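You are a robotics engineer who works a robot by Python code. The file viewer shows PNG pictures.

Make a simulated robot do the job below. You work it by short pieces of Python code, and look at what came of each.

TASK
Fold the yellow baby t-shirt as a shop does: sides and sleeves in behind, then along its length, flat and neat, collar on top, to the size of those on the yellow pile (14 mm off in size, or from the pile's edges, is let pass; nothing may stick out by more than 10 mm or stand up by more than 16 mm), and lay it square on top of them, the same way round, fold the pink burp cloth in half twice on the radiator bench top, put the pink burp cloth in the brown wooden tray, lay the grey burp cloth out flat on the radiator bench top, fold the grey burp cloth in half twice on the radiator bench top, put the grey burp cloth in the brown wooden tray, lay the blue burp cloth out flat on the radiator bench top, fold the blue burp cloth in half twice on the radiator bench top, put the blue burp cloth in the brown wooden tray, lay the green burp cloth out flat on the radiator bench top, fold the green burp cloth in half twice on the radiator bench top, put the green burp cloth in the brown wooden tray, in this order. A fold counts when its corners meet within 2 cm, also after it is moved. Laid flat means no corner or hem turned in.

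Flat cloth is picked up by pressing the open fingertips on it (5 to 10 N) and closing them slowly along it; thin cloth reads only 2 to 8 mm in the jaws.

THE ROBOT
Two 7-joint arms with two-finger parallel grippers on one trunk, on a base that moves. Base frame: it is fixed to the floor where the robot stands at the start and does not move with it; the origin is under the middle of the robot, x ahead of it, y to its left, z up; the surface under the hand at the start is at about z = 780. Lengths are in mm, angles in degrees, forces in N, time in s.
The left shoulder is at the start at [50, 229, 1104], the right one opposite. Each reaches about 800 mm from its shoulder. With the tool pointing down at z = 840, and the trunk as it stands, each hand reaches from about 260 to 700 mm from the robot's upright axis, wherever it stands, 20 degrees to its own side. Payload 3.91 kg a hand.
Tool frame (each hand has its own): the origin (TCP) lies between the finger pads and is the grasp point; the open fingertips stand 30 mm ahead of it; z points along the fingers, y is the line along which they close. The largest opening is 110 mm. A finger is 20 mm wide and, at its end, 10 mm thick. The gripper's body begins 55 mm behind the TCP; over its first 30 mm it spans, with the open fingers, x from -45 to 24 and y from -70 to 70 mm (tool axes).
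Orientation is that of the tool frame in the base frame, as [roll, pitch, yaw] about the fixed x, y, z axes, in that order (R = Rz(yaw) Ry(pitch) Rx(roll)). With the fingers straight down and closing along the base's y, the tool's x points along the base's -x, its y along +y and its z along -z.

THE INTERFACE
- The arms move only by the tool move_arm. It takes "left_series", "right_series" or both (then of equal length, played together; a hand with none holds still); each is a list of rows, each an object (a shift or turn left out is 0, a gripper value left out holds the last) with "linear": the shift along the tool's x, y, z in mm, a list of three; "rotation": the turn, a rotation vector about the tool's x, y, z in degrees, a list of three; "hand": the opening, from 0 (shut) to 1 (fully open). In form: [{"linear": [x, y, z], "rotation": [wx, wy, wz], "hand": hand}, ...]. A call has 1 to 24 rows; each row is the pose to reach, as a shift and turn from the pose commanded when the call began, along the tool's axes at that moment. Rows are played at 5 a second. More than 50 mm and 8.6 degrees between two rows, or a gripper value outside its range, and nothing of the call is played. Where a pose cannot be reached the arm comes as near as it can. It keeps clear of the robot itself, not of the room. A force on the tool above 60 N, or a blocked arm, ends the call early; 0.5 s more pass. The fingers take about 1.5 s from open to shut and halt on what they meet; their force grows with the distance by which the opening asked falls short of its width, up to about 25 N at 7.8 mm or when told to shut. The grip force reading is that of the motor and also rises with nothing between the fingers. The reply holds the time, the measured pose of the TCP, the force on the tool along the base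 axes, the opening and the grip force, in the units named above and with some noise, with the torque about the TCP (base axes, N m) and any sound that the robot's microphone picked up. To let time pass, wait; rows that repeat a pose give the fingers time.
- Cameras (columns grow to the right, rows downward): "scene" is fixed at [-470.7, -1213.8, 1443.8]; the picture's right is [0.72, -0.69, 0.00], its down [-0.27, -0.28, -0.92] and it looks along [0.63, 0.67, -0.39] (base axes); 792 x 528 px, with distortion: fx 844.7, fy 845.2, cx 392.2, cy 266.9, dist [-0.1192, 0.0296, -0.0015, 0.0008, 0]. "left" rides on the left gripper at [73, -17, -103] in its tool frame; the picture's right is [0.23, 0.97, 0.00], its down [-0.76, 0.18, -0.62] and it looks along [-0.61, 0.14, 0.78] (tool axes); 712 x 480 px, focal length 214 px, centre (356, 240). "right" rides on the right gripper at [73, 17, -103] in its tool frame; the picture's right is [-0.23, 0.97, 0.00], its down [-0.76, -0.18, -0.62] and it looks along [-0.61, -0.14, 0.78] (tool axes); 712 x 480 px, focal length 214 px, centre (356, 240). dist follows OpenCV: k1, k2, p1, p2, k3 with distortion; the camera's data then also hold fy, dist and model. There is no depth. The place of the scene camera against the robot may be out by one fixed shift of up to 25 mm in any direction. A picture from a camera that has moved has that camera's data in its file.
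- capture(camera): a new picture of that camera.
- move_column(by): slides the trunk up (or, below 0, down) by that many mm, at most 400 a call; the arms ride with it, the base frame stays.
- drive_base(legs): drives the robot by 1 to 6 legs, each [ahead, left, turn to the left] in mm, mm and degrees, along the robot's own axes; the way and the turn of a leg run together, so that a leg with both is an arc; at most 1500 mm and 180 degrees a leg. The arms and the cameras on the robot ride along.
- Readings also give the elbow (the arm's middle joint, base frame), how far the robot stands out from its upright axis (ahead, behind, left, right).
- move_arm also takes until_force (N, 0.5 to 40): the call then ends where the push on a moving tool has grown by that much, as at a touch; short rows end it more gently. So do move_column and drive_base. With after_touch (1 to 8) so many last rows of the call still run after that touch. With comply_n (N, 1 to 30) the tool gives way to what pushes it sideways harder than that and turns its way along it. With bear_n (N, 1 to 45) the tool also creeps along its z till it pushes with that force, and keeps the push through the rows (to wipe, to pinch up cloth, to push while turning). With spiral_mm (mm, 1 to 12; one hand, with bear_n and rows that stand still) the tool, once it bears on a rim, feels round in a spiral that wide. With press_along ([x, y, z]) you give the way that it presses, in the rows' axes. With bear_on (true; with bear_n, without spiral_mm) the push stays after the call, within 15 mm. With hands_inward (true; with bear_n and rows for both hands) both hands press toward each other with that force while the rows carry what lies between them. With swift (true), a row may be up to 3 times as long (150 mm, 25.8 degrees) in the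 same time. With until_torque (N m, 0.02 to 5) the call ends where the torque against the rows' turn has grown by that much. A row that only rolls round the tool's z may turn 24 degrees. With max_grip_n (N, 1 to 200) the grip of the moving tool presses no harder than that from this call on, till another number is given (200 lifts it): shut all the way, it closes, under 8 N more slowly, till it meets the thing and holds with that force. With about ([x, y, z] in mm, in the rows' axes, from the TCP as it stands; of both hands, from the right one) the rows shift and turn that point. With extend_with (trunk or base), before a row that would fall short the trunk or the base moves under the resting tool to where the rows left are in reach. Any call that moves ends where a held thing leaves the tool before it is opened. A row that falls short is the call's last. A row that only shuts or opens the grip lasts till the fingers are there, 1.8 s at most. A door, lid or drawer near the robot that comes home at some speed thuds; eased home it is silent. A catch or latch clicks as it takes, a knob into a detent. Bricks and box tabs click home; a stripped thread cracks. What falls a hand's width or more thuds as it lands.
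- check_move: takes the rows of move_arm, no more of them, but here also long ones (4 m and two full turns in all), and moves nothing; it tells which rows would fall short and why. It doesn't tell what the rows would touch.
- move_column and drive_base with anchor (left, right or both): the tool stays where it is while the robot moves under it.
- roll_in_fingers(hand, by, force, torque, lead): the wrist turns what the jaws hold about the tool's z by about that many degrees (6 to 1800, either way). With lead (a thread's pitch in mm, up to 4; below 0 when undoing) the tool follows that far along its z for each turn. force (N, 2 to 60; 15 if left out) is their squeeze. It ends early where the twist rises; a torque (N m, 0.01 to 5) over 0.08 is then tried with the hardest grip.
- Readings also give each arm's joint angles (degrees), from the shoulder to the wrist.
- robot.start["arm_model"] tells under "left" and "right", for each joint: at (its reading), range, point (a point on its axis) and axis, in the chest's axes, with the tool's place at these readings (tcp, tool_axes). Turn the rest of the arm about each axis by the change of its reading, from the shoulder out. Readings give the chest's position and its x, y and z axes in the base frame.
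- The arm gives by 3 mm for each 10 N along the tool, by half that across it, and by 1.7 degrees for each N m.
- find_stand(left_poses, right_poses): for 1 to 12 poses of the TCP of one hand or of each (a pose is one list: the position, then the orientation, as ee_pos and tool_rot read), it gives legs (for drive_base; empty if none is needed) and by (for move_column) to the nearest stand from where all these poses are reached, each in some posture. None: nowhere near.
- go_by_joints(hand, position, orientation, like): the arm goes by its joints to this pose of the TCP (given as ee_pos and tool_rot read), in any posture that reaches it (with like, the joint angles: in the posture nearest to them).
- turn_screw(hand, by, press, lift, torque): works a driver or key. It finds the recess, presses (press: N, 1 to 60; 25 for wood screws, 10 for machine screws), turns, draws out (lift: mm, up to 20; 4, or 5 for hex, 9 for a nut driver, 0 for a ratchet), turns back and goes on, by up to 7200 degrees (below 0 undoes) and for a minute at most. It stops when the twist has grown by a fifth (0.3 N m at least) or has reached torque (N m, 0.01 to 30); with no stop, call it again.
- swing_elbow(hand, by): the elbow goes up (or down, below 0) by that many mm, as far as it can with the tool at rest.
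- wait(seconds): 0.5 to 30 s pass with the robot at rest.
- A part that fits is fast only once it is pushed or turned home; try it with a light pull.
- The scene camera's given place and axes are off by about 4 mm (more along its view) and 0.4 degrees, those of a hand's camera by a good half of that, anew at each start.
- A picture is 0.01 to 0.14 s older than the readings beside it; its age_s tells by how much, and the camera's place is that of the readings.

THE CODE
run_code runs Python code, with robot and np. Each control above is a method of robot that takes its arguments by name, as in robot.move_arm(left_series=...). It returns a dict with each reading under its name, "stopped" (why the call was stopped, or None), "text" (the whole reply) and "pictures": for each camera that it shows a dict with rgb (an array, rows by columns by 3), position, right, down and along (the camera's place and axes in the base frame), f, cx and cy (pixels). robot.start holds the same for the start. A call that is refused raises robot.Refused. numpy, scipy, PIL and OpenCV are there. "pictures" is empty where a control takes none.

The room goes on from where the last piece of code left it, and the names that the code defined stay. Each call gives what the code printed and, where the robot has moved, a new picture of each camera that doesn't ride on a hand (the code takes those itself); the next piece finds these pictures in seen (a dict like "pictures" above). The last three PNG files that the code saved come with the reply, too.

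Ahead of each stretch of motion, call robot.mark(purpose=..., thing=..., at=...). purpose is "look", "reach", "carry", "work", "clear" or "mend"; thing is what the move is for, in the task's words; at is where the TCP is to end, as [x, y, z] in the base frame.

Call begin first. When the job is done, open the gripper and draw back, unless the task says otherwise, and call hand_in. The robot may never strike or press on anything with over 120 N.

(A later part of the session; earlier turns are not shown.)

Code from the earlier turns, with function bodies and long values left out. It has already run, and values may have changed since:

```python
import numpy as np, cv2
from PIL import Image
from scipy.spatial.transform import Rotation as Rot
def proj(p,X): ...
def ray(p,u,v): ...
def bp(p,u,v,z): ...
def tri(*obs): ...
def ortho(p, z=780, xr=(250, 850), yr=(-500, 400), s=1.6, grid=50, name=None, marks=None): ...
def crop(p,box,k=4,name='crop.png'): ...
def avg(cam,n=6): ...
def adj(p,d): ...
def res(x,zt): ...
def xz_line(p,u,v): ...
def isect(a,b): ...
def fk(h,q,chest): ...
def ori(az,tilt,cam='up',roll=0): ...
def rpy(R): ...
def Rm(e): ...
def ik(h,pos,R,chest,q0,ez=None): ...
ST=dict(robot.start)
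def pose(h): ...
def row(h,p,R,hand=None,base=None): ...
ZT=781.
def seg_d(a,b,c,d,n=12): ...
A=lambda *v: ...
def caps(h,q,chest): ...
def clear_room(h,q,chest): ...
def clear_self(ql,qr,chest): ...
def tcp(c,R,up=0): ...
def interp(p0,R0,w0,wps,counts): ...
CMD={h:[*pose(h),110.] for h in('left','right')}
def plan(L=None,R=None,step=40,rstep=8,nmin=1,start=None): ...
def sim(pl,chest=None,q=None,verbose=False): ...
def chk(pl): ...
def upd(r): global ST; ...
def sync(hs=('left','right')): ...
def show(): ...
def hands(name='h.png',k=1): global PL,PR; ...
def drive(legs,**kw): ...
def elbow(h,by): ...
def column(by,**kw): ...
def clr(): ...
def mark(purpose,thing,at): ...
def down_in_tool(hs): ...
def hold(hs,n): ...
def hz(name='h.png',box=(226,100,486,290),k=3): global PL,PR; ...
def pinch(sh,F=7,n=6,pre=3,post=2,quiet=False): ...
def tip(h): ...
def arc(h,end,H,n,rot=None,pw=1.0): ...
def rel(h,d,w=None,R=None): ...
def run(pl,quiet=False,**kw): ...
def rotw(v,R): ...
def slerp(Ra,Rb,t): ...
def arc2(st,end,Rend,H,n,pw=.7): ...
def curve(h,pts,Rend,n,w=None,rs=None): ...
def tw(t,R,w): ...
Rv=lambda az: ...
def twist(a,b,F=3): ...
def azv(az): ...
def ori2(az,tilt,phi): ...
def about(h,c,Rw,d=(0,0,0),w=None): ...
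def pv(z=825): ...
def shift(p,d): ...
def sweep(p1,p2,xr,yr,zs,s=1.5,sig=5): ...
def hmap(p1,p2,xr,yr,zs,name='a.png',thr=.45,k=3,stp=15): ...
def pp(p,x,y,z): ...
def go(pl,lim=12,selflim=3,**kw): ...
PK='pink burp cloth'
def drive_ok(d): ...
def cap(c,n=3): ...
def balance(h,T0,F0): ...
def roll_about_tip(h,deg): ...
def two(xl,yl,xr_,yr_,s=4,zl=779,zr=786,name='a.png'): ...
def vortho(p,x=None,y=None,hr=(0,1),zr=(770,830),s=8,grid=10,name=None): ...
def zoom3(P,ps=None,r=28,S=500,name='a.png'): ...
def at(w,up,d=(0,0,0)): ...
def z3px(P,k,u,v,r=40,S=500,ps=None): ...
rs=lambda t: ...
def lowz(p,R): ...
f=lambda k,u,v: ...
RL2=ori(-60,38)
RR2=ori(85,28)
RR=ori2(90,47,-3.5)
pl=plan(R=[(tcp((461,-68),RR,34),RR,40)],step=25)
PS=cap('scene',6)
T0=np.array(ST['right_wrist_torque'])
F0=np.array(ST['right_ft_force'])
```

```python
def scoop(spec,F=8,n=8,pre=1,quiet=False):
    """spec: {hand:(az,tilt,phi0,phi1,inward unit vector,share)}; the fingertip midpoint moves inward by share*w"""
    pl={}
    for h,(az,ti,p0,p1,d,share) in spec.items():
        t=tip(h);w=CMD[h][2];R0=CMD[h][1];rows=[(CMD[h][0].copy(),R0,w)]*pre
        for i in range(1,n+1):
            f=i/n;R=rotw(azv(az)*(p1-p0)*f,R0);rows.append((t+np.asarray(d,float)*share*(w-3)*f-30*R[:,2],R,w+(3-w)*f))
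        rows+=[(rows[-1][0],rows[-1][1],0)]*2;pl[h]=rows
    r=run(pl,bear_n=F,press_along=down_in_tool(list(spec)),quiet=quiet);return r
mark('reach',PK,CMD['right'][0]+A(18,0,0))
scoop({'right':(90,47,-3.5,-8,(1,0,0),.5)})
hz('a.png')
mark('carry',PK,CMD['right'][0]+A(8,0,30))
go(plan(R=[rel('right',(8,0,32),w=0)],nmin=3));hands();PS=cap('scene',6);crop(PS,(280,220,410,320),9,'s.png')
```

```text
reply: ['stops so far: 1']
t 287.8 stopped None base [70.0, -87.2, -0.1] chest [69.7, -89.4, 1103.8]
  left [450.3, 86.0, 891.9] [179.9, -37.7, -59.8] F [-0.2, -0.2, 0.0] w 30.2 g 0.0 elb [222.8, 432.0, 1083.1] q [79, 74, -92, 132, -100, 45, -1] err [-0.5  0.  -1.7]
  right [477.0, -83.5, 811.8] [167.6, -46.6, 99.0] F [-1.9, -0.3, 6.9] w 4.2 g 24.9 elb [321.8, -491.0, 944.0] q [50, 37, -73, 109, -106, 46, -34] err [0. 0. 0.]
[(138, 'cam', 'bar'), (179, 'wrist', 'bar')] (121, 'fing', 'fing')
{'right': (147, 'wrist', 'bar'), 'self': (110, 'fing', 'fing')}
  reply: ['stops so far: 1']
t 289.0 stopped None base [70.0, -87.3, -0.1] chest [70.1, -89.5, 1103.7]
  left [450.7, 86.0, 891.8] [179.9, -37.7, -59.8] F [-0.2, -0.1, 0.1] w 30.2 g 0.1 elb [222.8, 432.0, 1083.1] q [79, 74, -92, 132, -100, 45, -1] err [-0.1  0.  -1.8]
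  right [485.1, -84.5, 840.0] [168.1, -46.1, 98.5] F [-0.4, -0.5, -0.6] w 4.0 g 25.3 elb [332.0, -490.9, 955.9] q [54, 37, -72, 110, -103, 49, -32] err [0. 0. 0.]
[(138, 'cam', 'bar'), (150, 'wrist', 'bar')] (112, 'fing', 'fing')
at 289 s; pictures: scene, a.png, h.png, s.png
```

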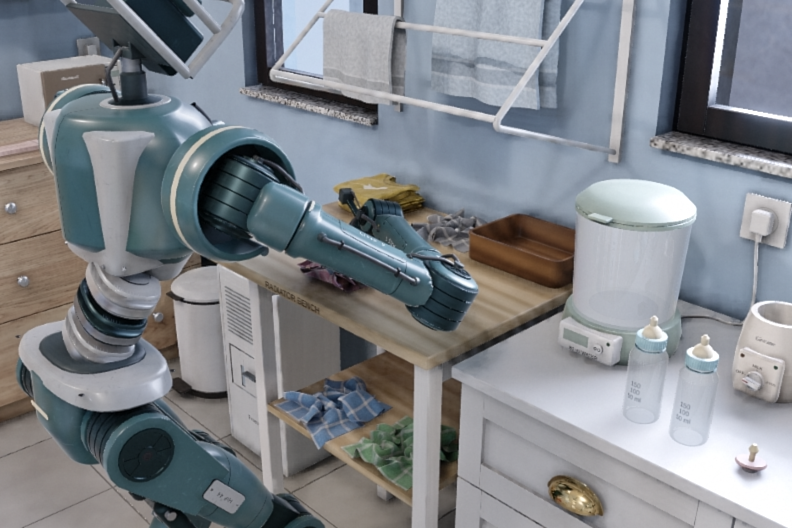

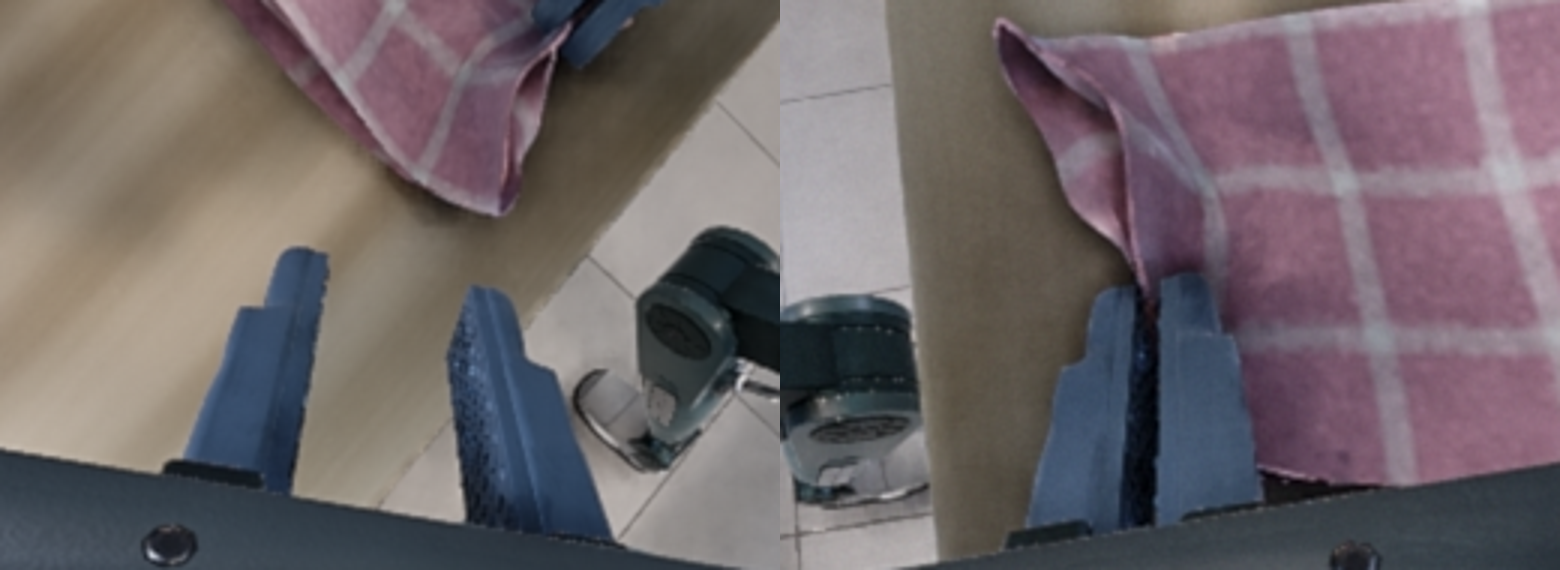

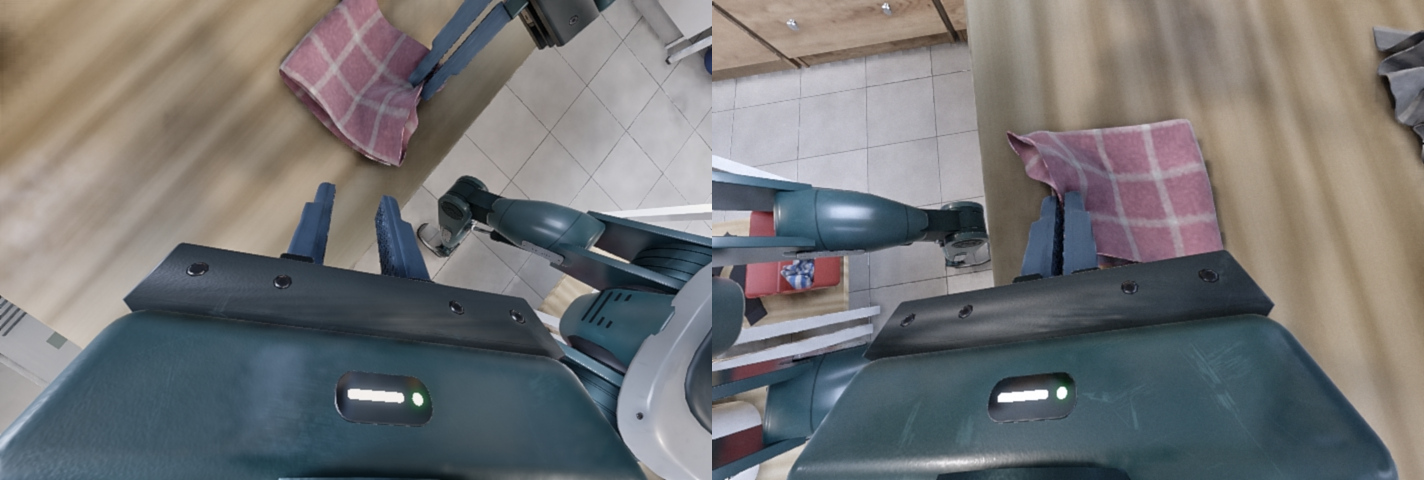

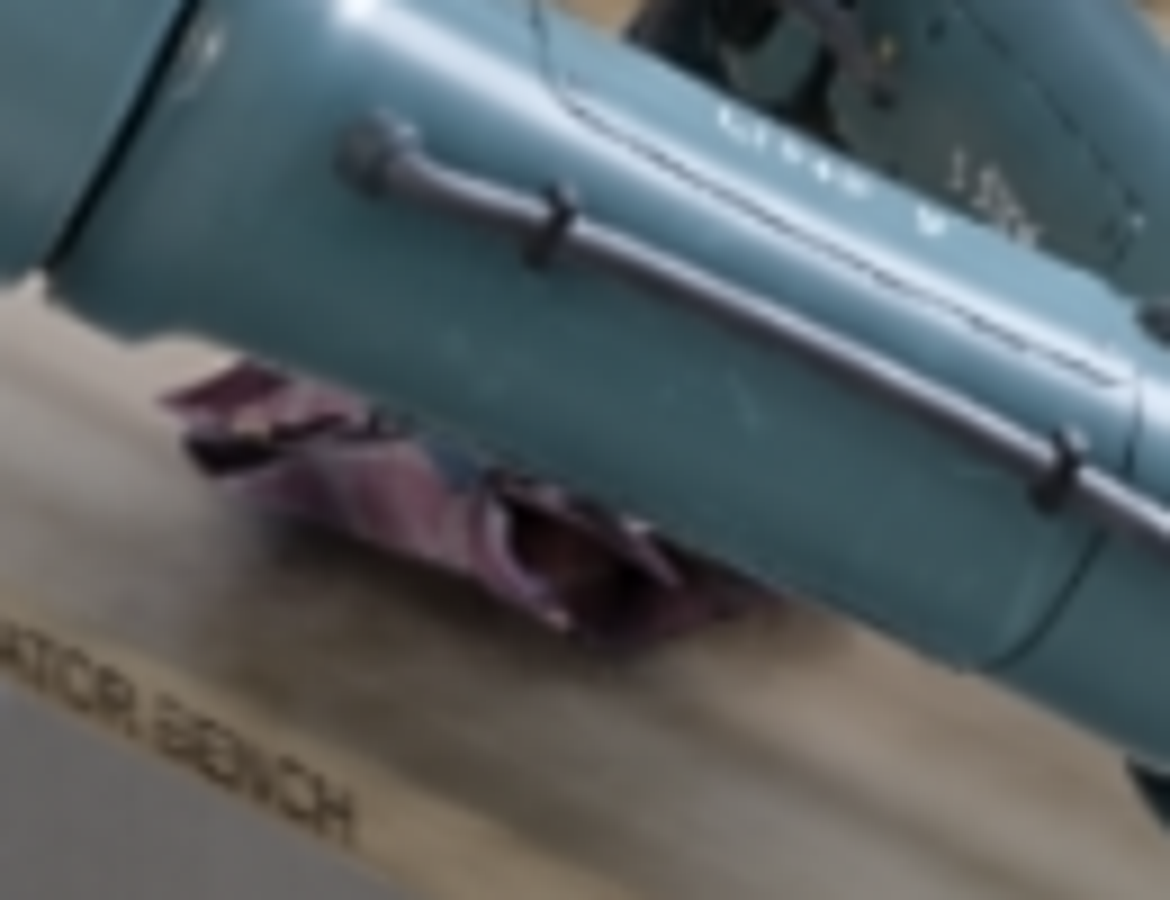

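```python
Re=ori(35,58)
mark('carry',PK,[815,-215,825])
pl={'right':curve('right',[(515,-75,875),(545,-130,925),(570,-200,935)],Re,12)}
go(pl,lim=20,quiet=True)
drive([[45,0,0]])
hands();PS=cap('scene',6);crop(PS,(330,170,570,330),6,'s.png')
```

```text
{'right': (63, 'cam', 'bar'), 'self': (111, 'fing', 'fing')}
  reply: ['stops so far: 1']
t 293.2 stopped None base [119.1, -89.6, 0.0] chest [114.5, -89.1, 1104.1]
  left [494.6, 86.0, 891.2] [179.8, -37.7, -59.8] F [-0.1, 0.0, 0.0] w 30.2 g 0.0 elb [266.9, 432.0, 1083.0] q [79, 74, -92, 132, -100, 45, -1] err [0. 0. 0.]
  right [593.7, -214.7, 950.4] [-179.8, -58.0, 34.6] F [-0.4, -0.9, -0.1] w 3.8 g 24.4 elb [313.9, -558.1, 975.8] q [46, 54, -51, 128, -139, 55, 34] err [0. 0. 0.]
at 294 s; pictures: scene, h.png, s.png
```

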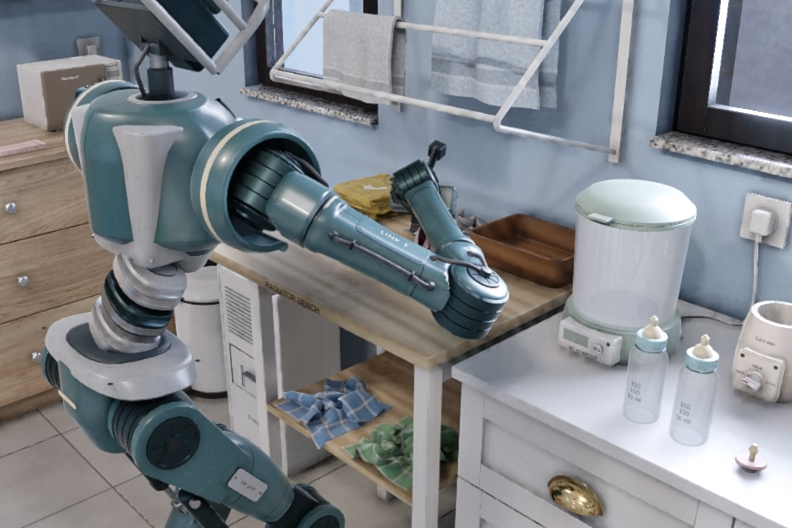

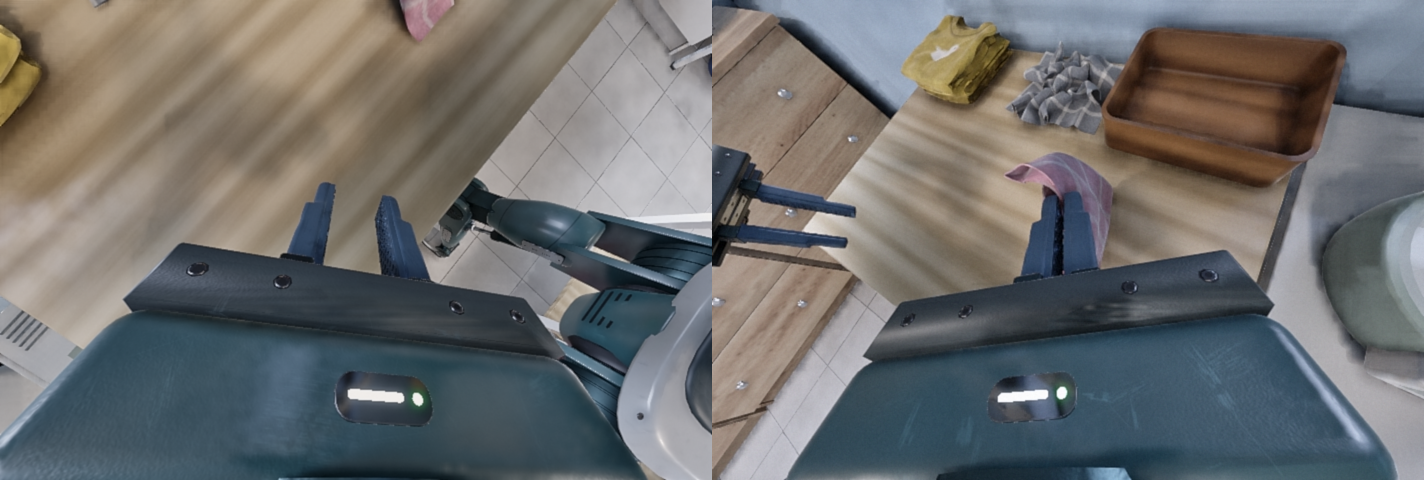

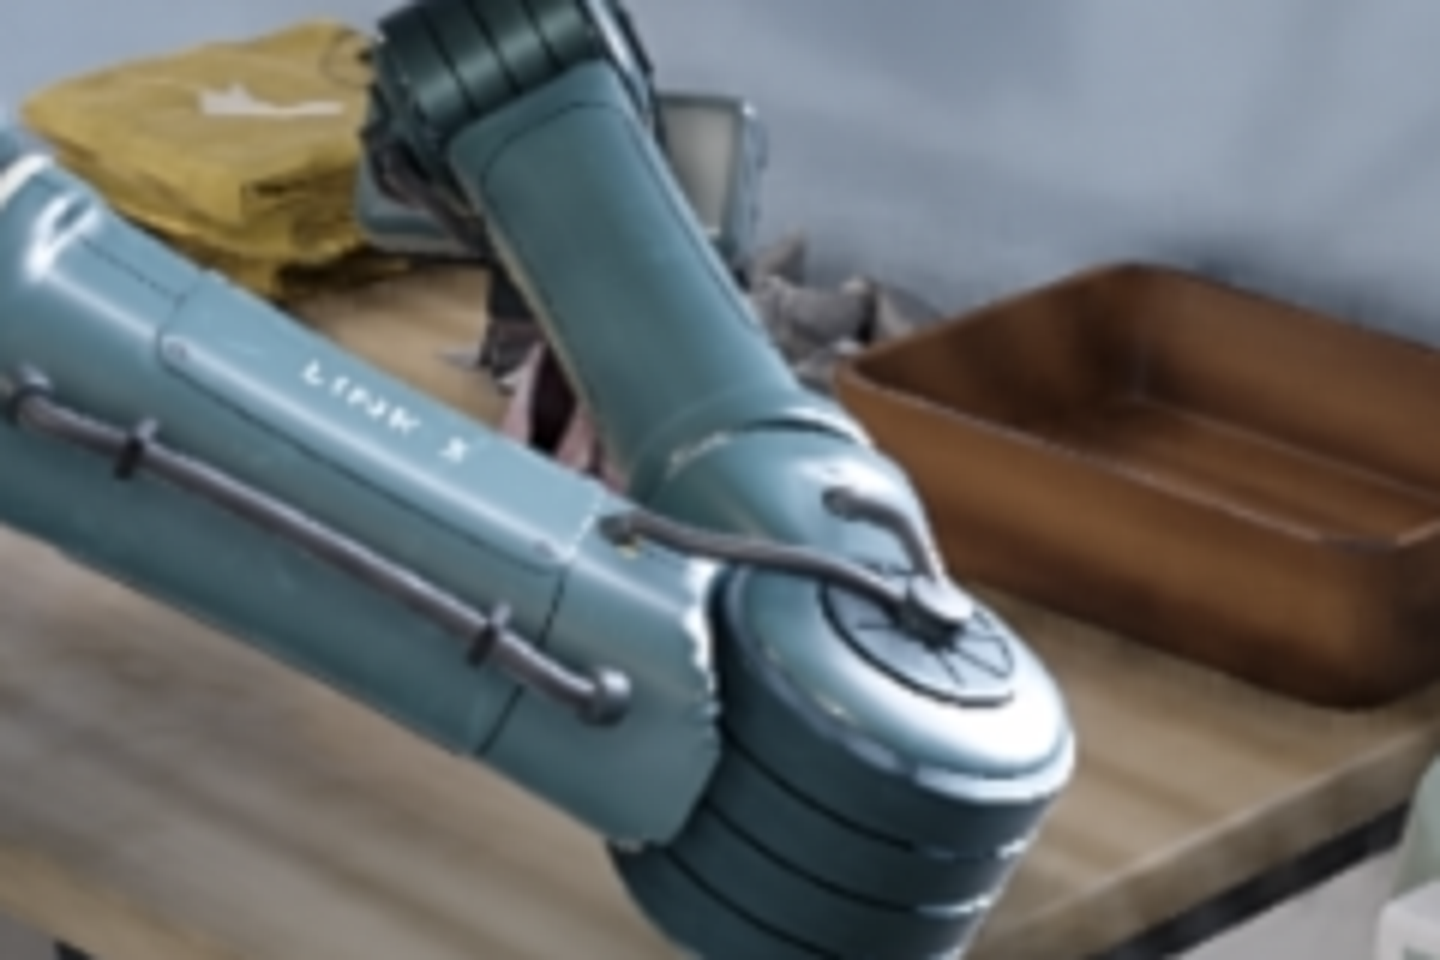

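```python
PR=cap('right',8);PS=cap('scene',8)
ims=[ortho(p,z=z,xr=(760,990),yr=(-410,-110),s=2.4,grid=25) for p,z in((PR,840),(PS,835))]
ims2=[ortho(p,z=z,xr=(760,990),yr=(-410,-110),s=2.4,grid=25) for p,z in((PR,791),(PS,786))]
Image.fromarray(np.vstack([np.hstack(ims),np.hstack(ims2)])).save('a.png')
crop(PR,(180,10,420,150),6,'s.png')
```

```text
at 294 s; pictures: a.png, s.png
```

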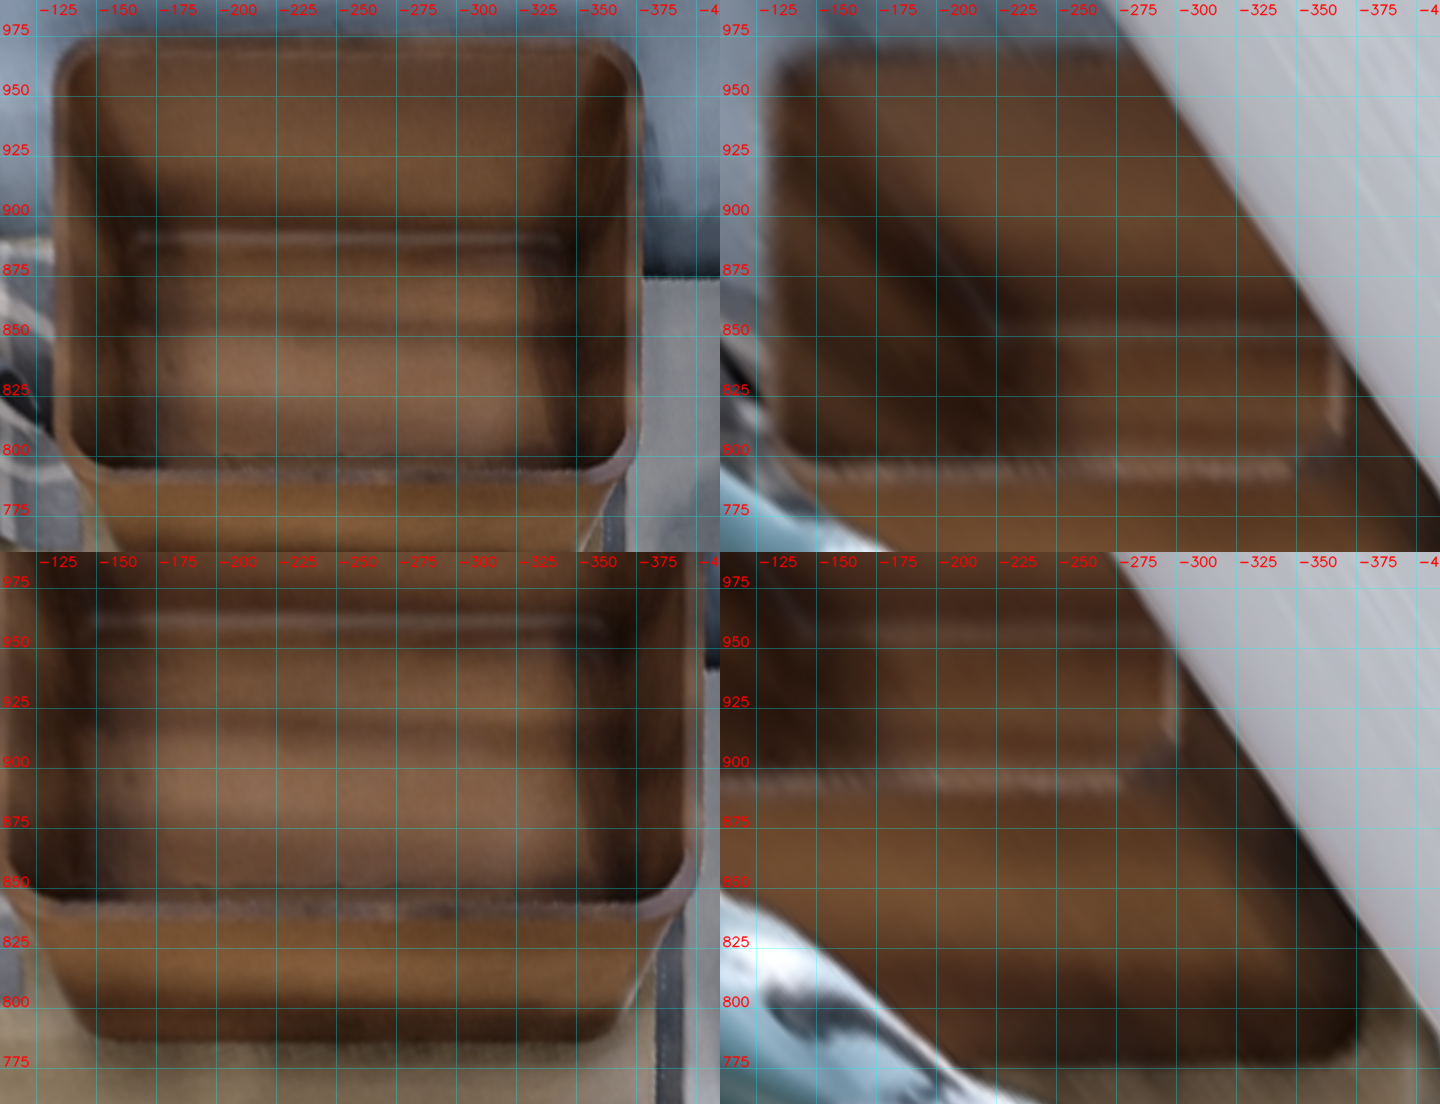

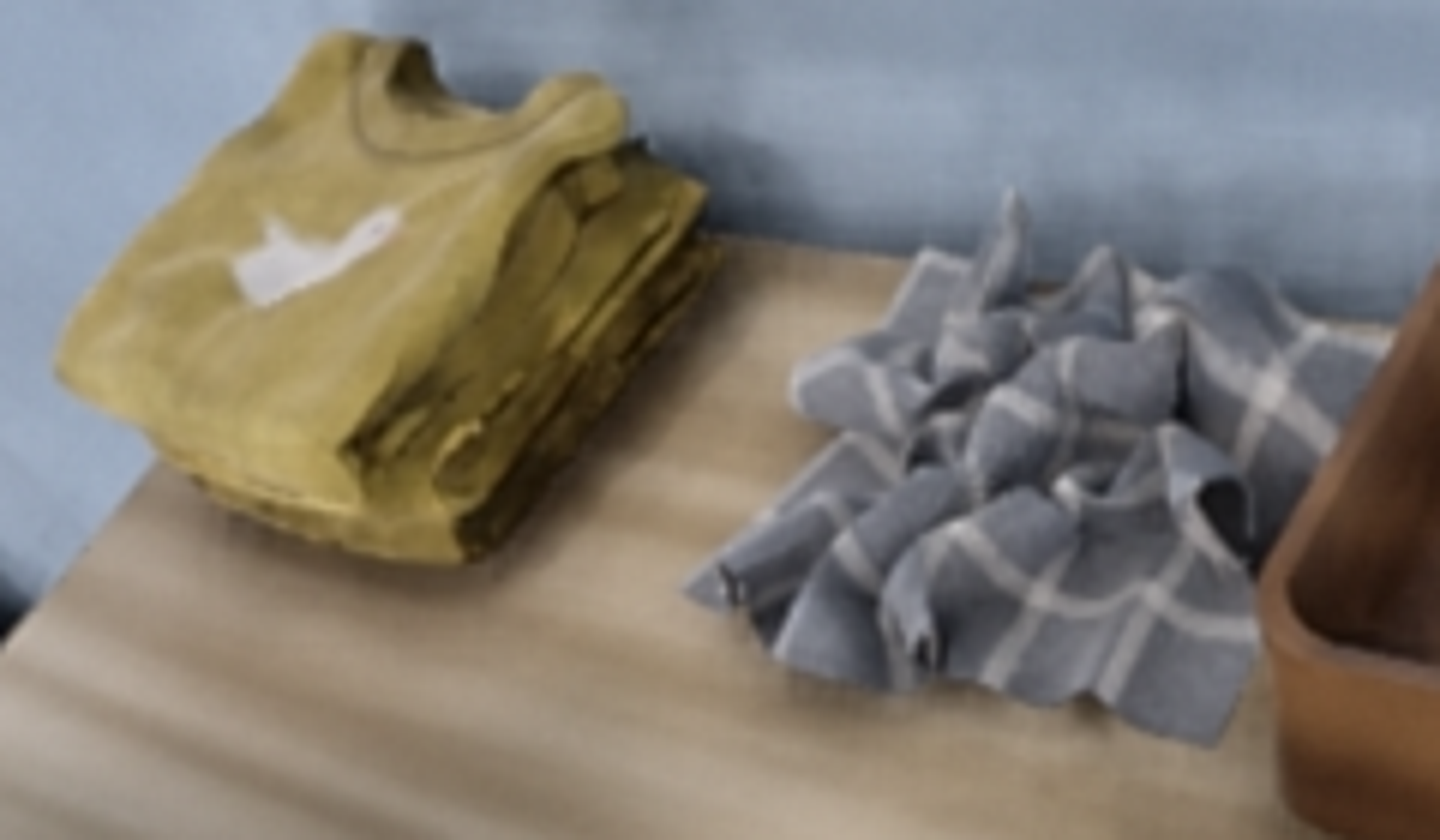

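```python
def hand_pts(p,R,w):
    P=[(x,y,z) for x in np.linspace(-45,24,8) for y in np.linspace(-70,70,15) for z in(-55,-70,-85)]
    for s in(-1,1):
        for z in np.linspace(-55,30,18):
            t=10+(30-z)/85*8
            P+=[(x,s*(w/2+y),z) for x in(-10,10) for y in(0,t)]
    return p+np.array(P,float)@R.T
def tray_clear(rows,top=845):
    best=(1e9,)
    for i,(p,R,w) in enumerate(rows):
        P=hand_pts(p,R,w);x,y,z=P.T
        out=np.hypot(np.maximum(0,np.maximum(784-x,x-973)),np.maximum(0,np.maximum(-379-y,y+132)))
        inn=np.maximum(0,np.minimum(np.minimum(x-797,963-x),np.minimum(y+368,-143-y)))
        d=np.hypot(out+inn,np.maximum(0,z-top));k=d.argmin();best=min(best,(round(d[k],1),i,P[k].round().tolist()))
    return best
def poly(h,way,step=30,rstep=7):
    """smooth path through (tip,R,w) waypoints"""
    T=np.vstack([tip(h)]+[np.asarray(t,float) for t,_,_ in way]);Rs=[CMD[h][1]]+[R for _,R,_ in way];W=[CMD[h][2]]+[w for _,_,w in way]
    seg=[max(np.linalg.norm(T[i+1]-T[i])/step,np.degrees(Rot.from_matrix(Rs[i].T@Rs[i+1]).magnitude())/rstep,.3) for i in range(len(way))]
    s=np.r_[0,np.cumsum(seg)];from scipy.interpolate import PchipInterpolator as PC
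    cs=PC(s,T);n=int(np.ceil(s[-1]));out=[]
    for u in np.linspace(0,s[-1],n+1)[1:]:
        i=min(np.searchsorted(s,u,'left')-1,len(way)-1);f=(u-s[i])/seg[i];R=slerp(Rs[i],Rs[i+1],min(f,1));out.append((cs(u)-30*R[:,2],R,W[i]+(W[i+1]-W[i])*f))
    return out
way=[((700,-235,972),ori(18,64),0),((790,-262,980),ori2(3,64,-5),0),((848,-295,965),ori2(0,60,-14),0),((848,-316,928),ori2(0,52,-20),0)]
lay=[((848,-290,901),ori2(0,47,-22),0),((848,-257,871),ori2(0,43,-22),0),((848,-228,842),ori2(0,40,-20),0),((848,-206,814),ori2(0,38,-14),0)]
pl={'right':poly('right',way+lay)};q=sim(pl,verbose=True);print(tray_clear(pl['right']))
```

```text
0 right [  47.   52.  -49.  126. -142.   57.   37.] [ 323. -551.  974.] (25, 'cam', 'bar', 0)
4 right [  54.   39.  -50.  109. -157.   66.   44.] [ 375. -501.  968.] (16, 'wrist', 'bar', 4)
8 right [  65.   27.  -55.   79. -163.   65.   36.] [ 426. -445.  995.] (21, 'cam', 'towel', 8)
12 right [  67.   14.  -61.   60. -163.   73.   33.] [ 450. -376.  995.] (62, 'cam', 'towel', 12)
15 right [  66.    3.  -59.   43. -160.   67.   35.] [ 453. -316.  989.] (97, 'fore', 'bar', 15)
sim 16 rows {'right': (5, 'wrist', 'bar', 5), 'righterr': 0, 'self': (259, 'cam', 'body', 0)}
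(np.float64(8.0), 15, [803.0, -181.0, 850.0])
at 294 s; pictures: none, as the robot has not moved
```

```python
way=[((700,-235,968),ori(18,68),0),((790,-262,977),ori2(3,69,-5),0),((846,-295,963),ori2(0,63,-14),0),((848,-314,928),ori2(0,52,-20),0)]
pl={'right':poly('right',way)}
go(pl,lim=15);hands();PS=cap('scene',6);crop(PS,(440,150,600,310),6,'s.png')
```

```text
{'right': (17, 'fore', 'rstrut'), 'self': (260, 'cam', 'body')}
  reply: ['stops so far: 1']
t 296.6 stopped None base [119.3, -89.6, 0.0] chest [114.3, -89.1, 1104.1]
  left [494.5, 86.1, 891.4] [179.8, -37.7, -59.8] F [-0.2, -0.1, 0.1] w 30.2 g 0.1 elb [268.1, 432.0, 1083.0] q [79, 74, -92, 132, -100, 45, -1] err [-0.1  0.1  0.2]
  right [824.1, -306.5, 945.7] [149.6, -47.8, 23.5] F [0.2, -1.0, 1.2] w 3.5 g 24.7 elb [440.0, -455.1, 1059.0] q [80, 30, -83, 73, -149, 64, 45] err [-0.3  1.2  0.3]
[(110, 'cam', 'bar'), (20, 'fore', 'rstrut')] (329, 'cam', 'wrist')
at 297 s; pictures: scene, h.png, s.png
```

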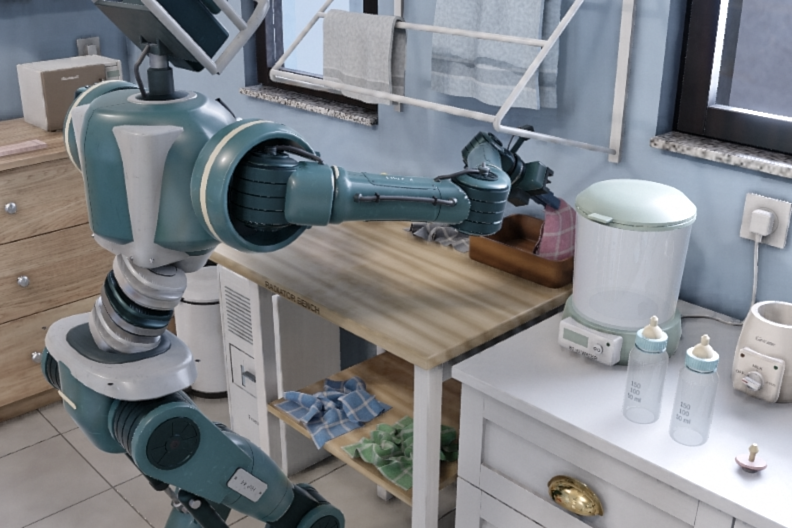

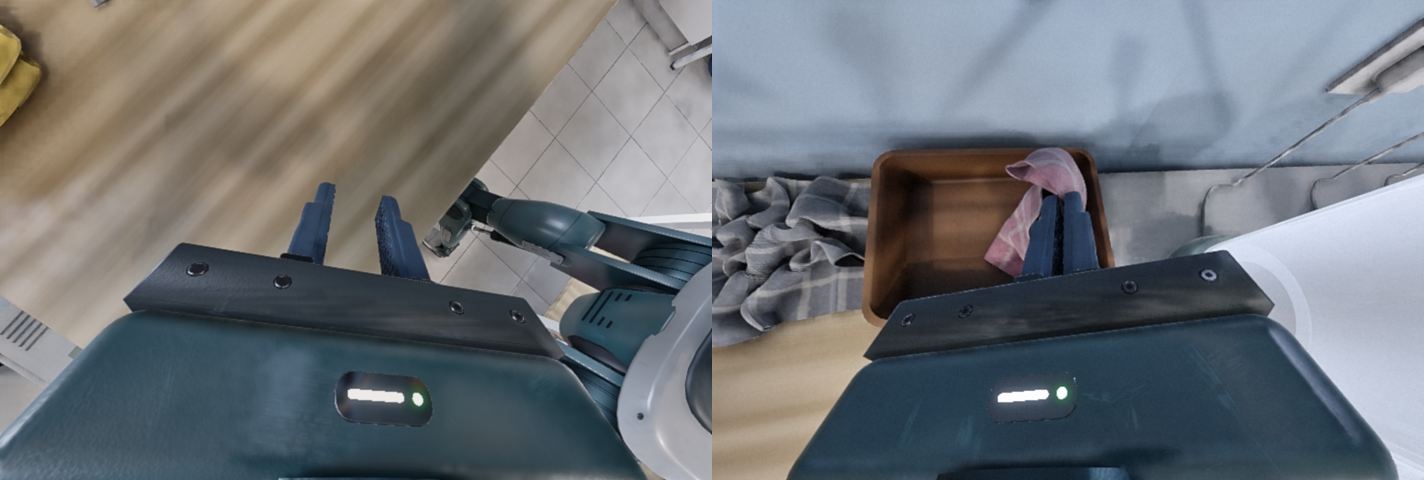

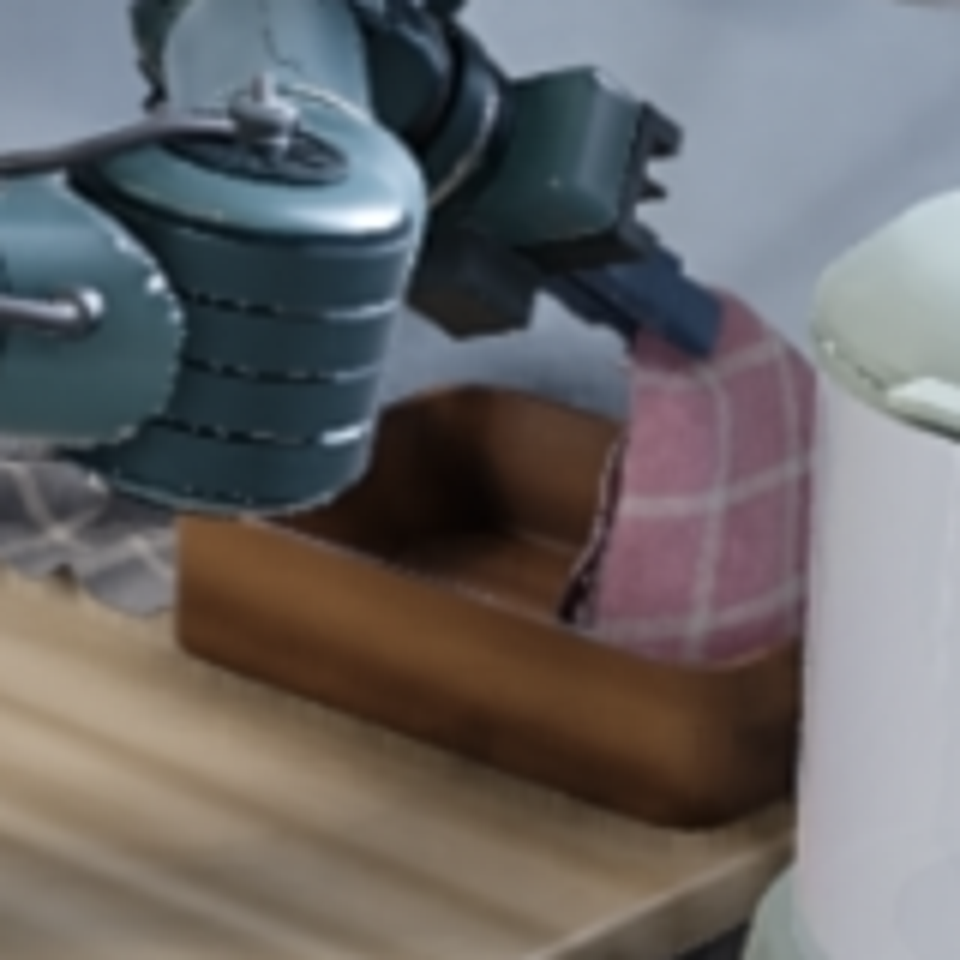

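```python
PR=cap('right',8);crop(PR,(240,130,410,300),6,'a.png')
for uv in[(273,256),(300,277),(318,185),(294,168),(335,148)]:
    print(uv,[bp(PR,*uv,z).round().tolist() for z in(795,830,870,930)])
print(PR['position'])
print(tri((PR,273,256),(PS,440+563/6,150+615/6)))
```

```text
(273, 256) [[848.0, -233.0, 795.0], [840.0, -239.0, 830.0], [831.0, -247.0, 870.0], [818.0, -258.0, 930.0]]
(300, 277) [[818.0, -263.0, 795.0], [814.0, -265.0, 830.0], [810.0, -269.0, 870.0], [803.0, -273.0, 930.0]]
(318, 185) [[942.0, -296.0, 795.0], [922.0, -295.0, 830.0], [899.0, -293.0, 870.0], [865.0, -290.0, 930.0]]
(294, 168) [[970.0, -266.0, 795.0], [946.0, -268.0, 830.0], [919.0, -271.0, 870.0], [879.0, -275.0, 930.0]]
(335, 148) [[1002.0, -327.0, 795.0], [974.0, -321.0, 830.0], [942.0, -315.0, 870.0], [895.0, -306.0, 930.0]]
[ 787.708   -284.03616 1066.24688]
(array([ 854. , -246.8,  805. ]), [15.0, 15.0])
at 297 s; pictures: a.png
```

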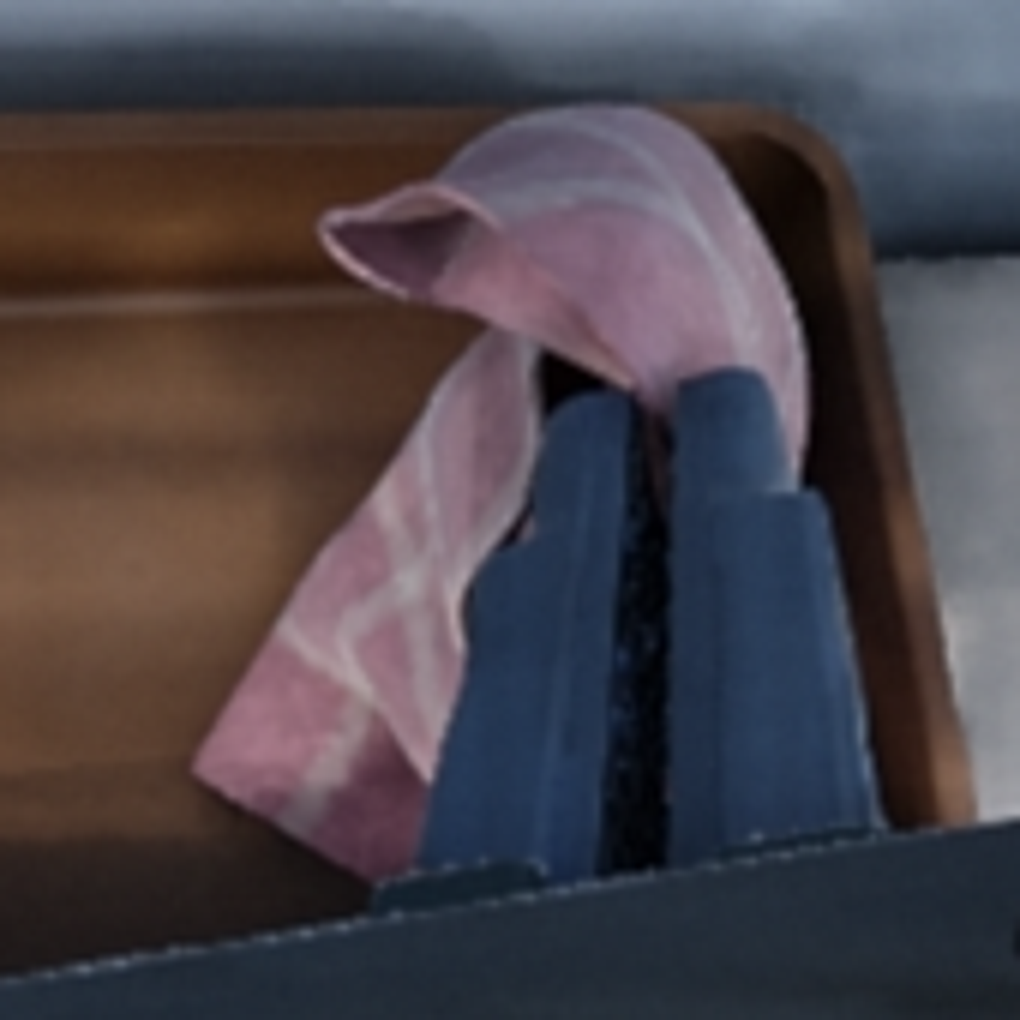

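```python
mark('carry',PK,[825,-215,965])
way=[((846,-285,948),ori2(0,56,-10),0),((843,-215,952),ori2(0,57,8),0)]
pl={'right':poly('right',way,step=22)}
go(pl,lim=12);hands();PS=cap('scene',6);crop(PS,(440,150,600,310),6,'s.png');crop(PR,(250,110,480,310),5,'a.png')
```

```text
{'right': (14, 'fore', 'rstrut'), 'self': (292, 'cam', 'wrist')}
  reply: ['stops so far: 1']
t 298.5 stopped None base [119.3, -89.6, 0.0] chest [114.3, -89.2, 1104.0]
  left [494.6, 86.0, 891.4] [179.8, -37.7, -59.8] F [0.0, -0.1, 0.2] w 30.2 g 0.1 elb [268.1, 432.0, 1083.0] q [79, 74, -92, 132, -100, 45, -1] err [0.  0.  0.2]
  right [817.5, -216.4, 969.2] [-165.4, -56.1, -12.2] F [0.0, -1.2, 0.7] w 3.5 g 25.6 elb [444.0, -440.0, 1042.0] q [76, 26, -74, 77, -147, 56, 64] err [-0.3  0.9  1. ]
[(109, 'cam', 'bar'), (20, 'fore', 'bar')] (291, 'cam', 'wrist')
at 299 s; pictures: scene, h.png, s.png, a.png
```

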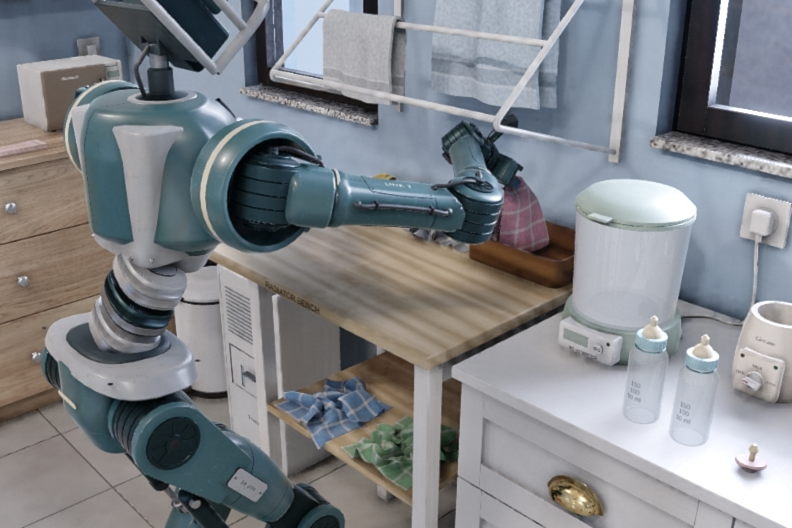

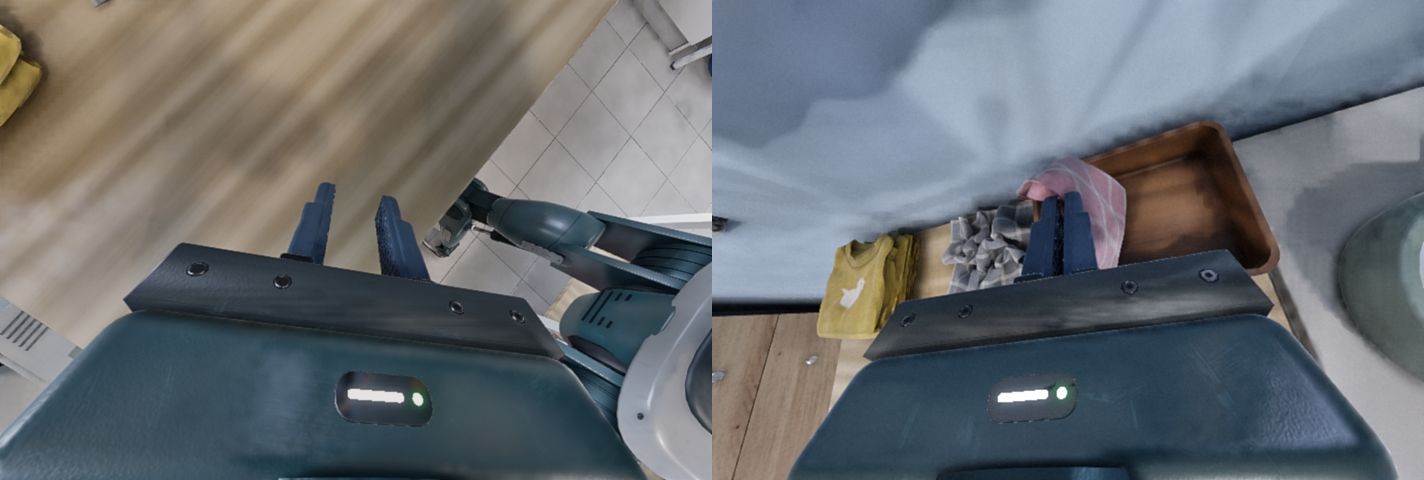

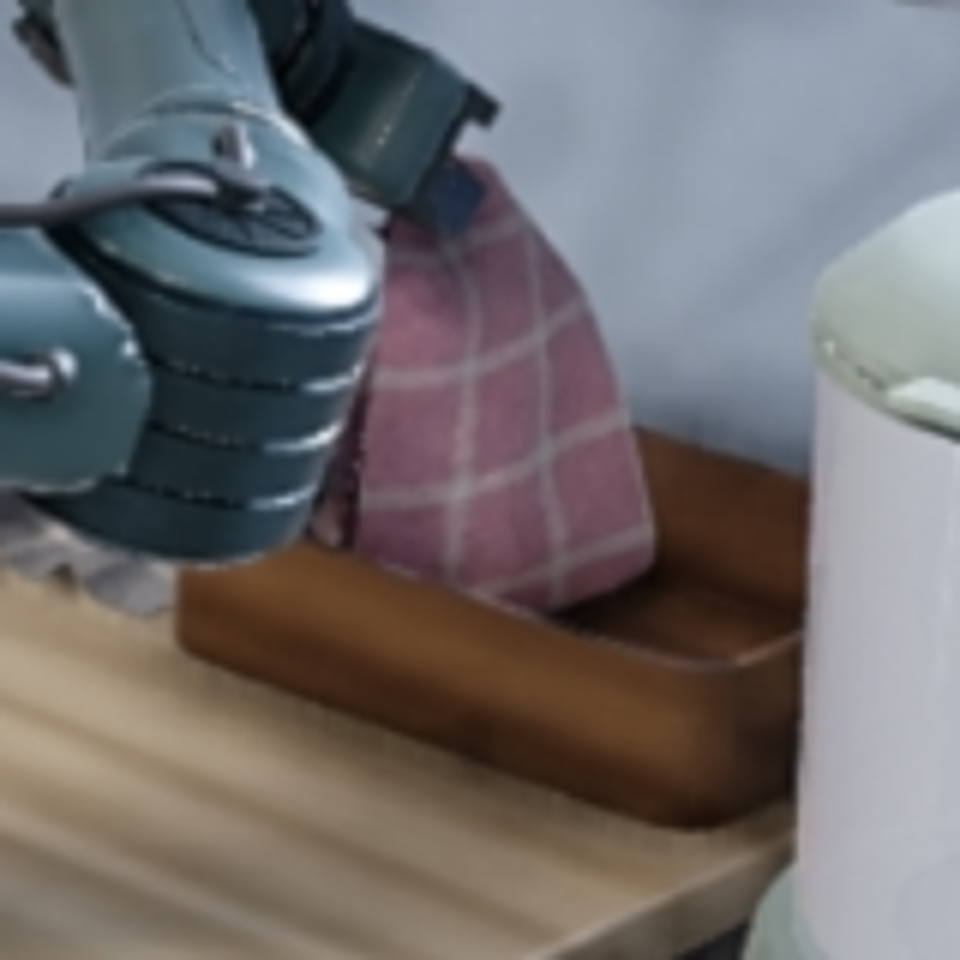

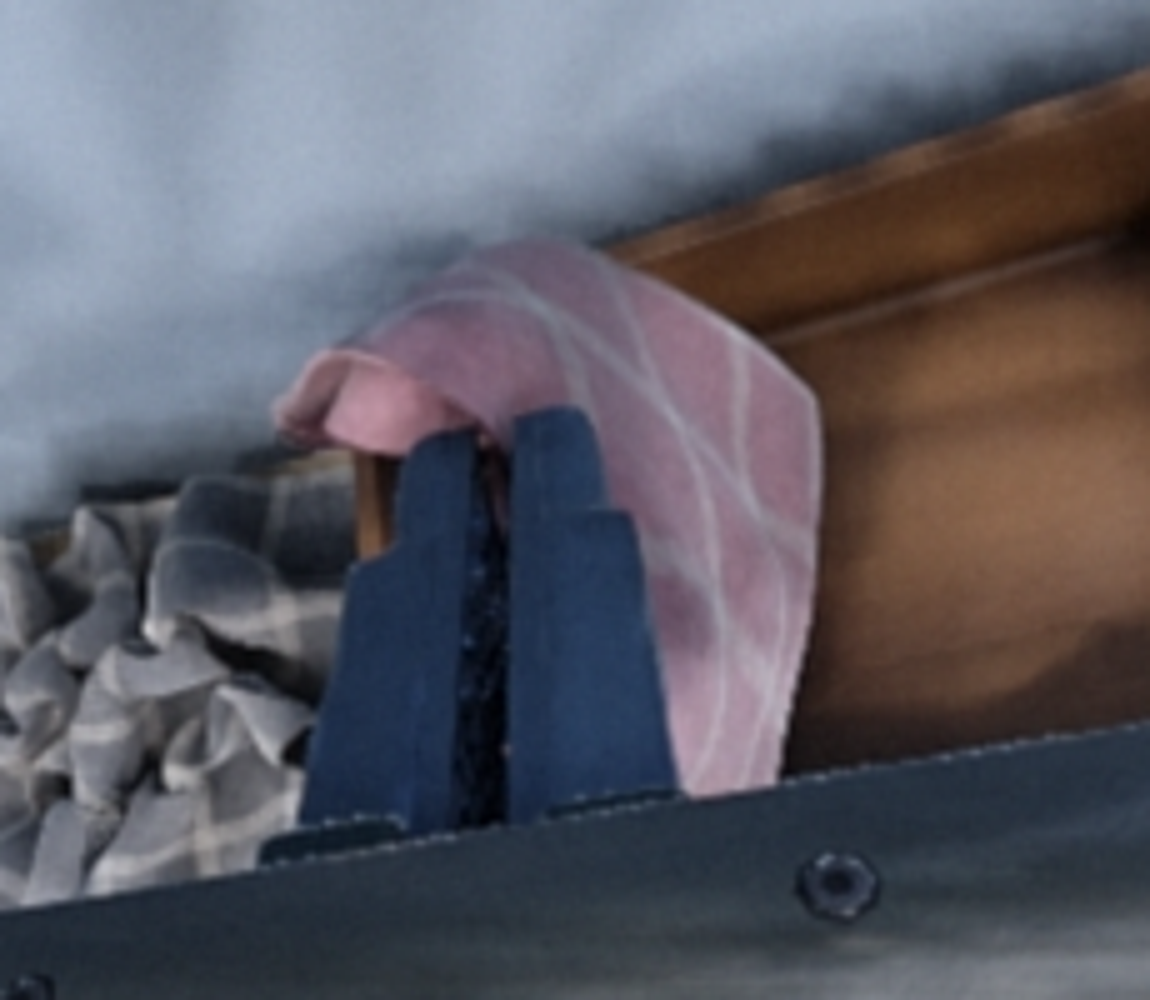

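```python
print(tri((PR,413,190),(PS,440+652/6,150+565/6)),[bp(PR,405,266,z).round().tolist() for z in(795,830)])
print('wing',[bp(PR,305,193,z).round().tolist() for z in(900,930)], 'near low',[bp(PS,440+312/6,150+530/6,z).round().tolist() for z in(815,835)])
way=[((838,-188,948),ori2(18,56,12),0),((840,-190,925),ori2(18,50,20),0),((843,-222,893),ori2(12,45,26),0),((845,-256,862),ori2(6,41,26),0),((846,-286,836),ori2(2,38,22),0),((846,-304,816),ori2(0,36,16),0)]
pl={'right':poly('right',way,step=22)};q=sim(pl,verbose=True);print(tray_clear(pl['right']));chk(pl)
```

```text
(array([ 919.3, -258.1,  809. ]), [3.2, 3.2]) [[824.0, -228.0, 795.0], [817.0, -231.0, 830.0]]
wing [[904.0, -146.0, 900.0], [882.0, -163.0, 930.0]] near low [[841.0, -164.0, 815.0], [800.0, -197.0, 835.0]]
0 right [  76.   28.  -74.   77. -141.   51.   57.] [ 441. -445. 1042.] (20, 'fore', 'bar', 0)
4 right [  74.   27.  -69.   65. -108.   43.   27.] [ 438. -445. 1030.] (20, 'fore', 'rstrut', 4)
8 right [  70.   29.  -68.   58. -103.   44.   26.] [ 429. -454. 1016.] (23, 'fore', 'steril', 8)
11 right [  71.   28.  -73.   52. -109.   47.   28.] [ 433. -448. 1016.] (12, 'fore', 'steril', 11)
sim 12 rows {'right': (12, 'fore', 'steril', 10), 'righterr': 0, 'self': (296, 'cam', 'body', 0)}
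(np.float64(9.4), 11, [806.0, -329.0, 849.0])
check: every row is in reach
at 299 s; pictures: scene
```

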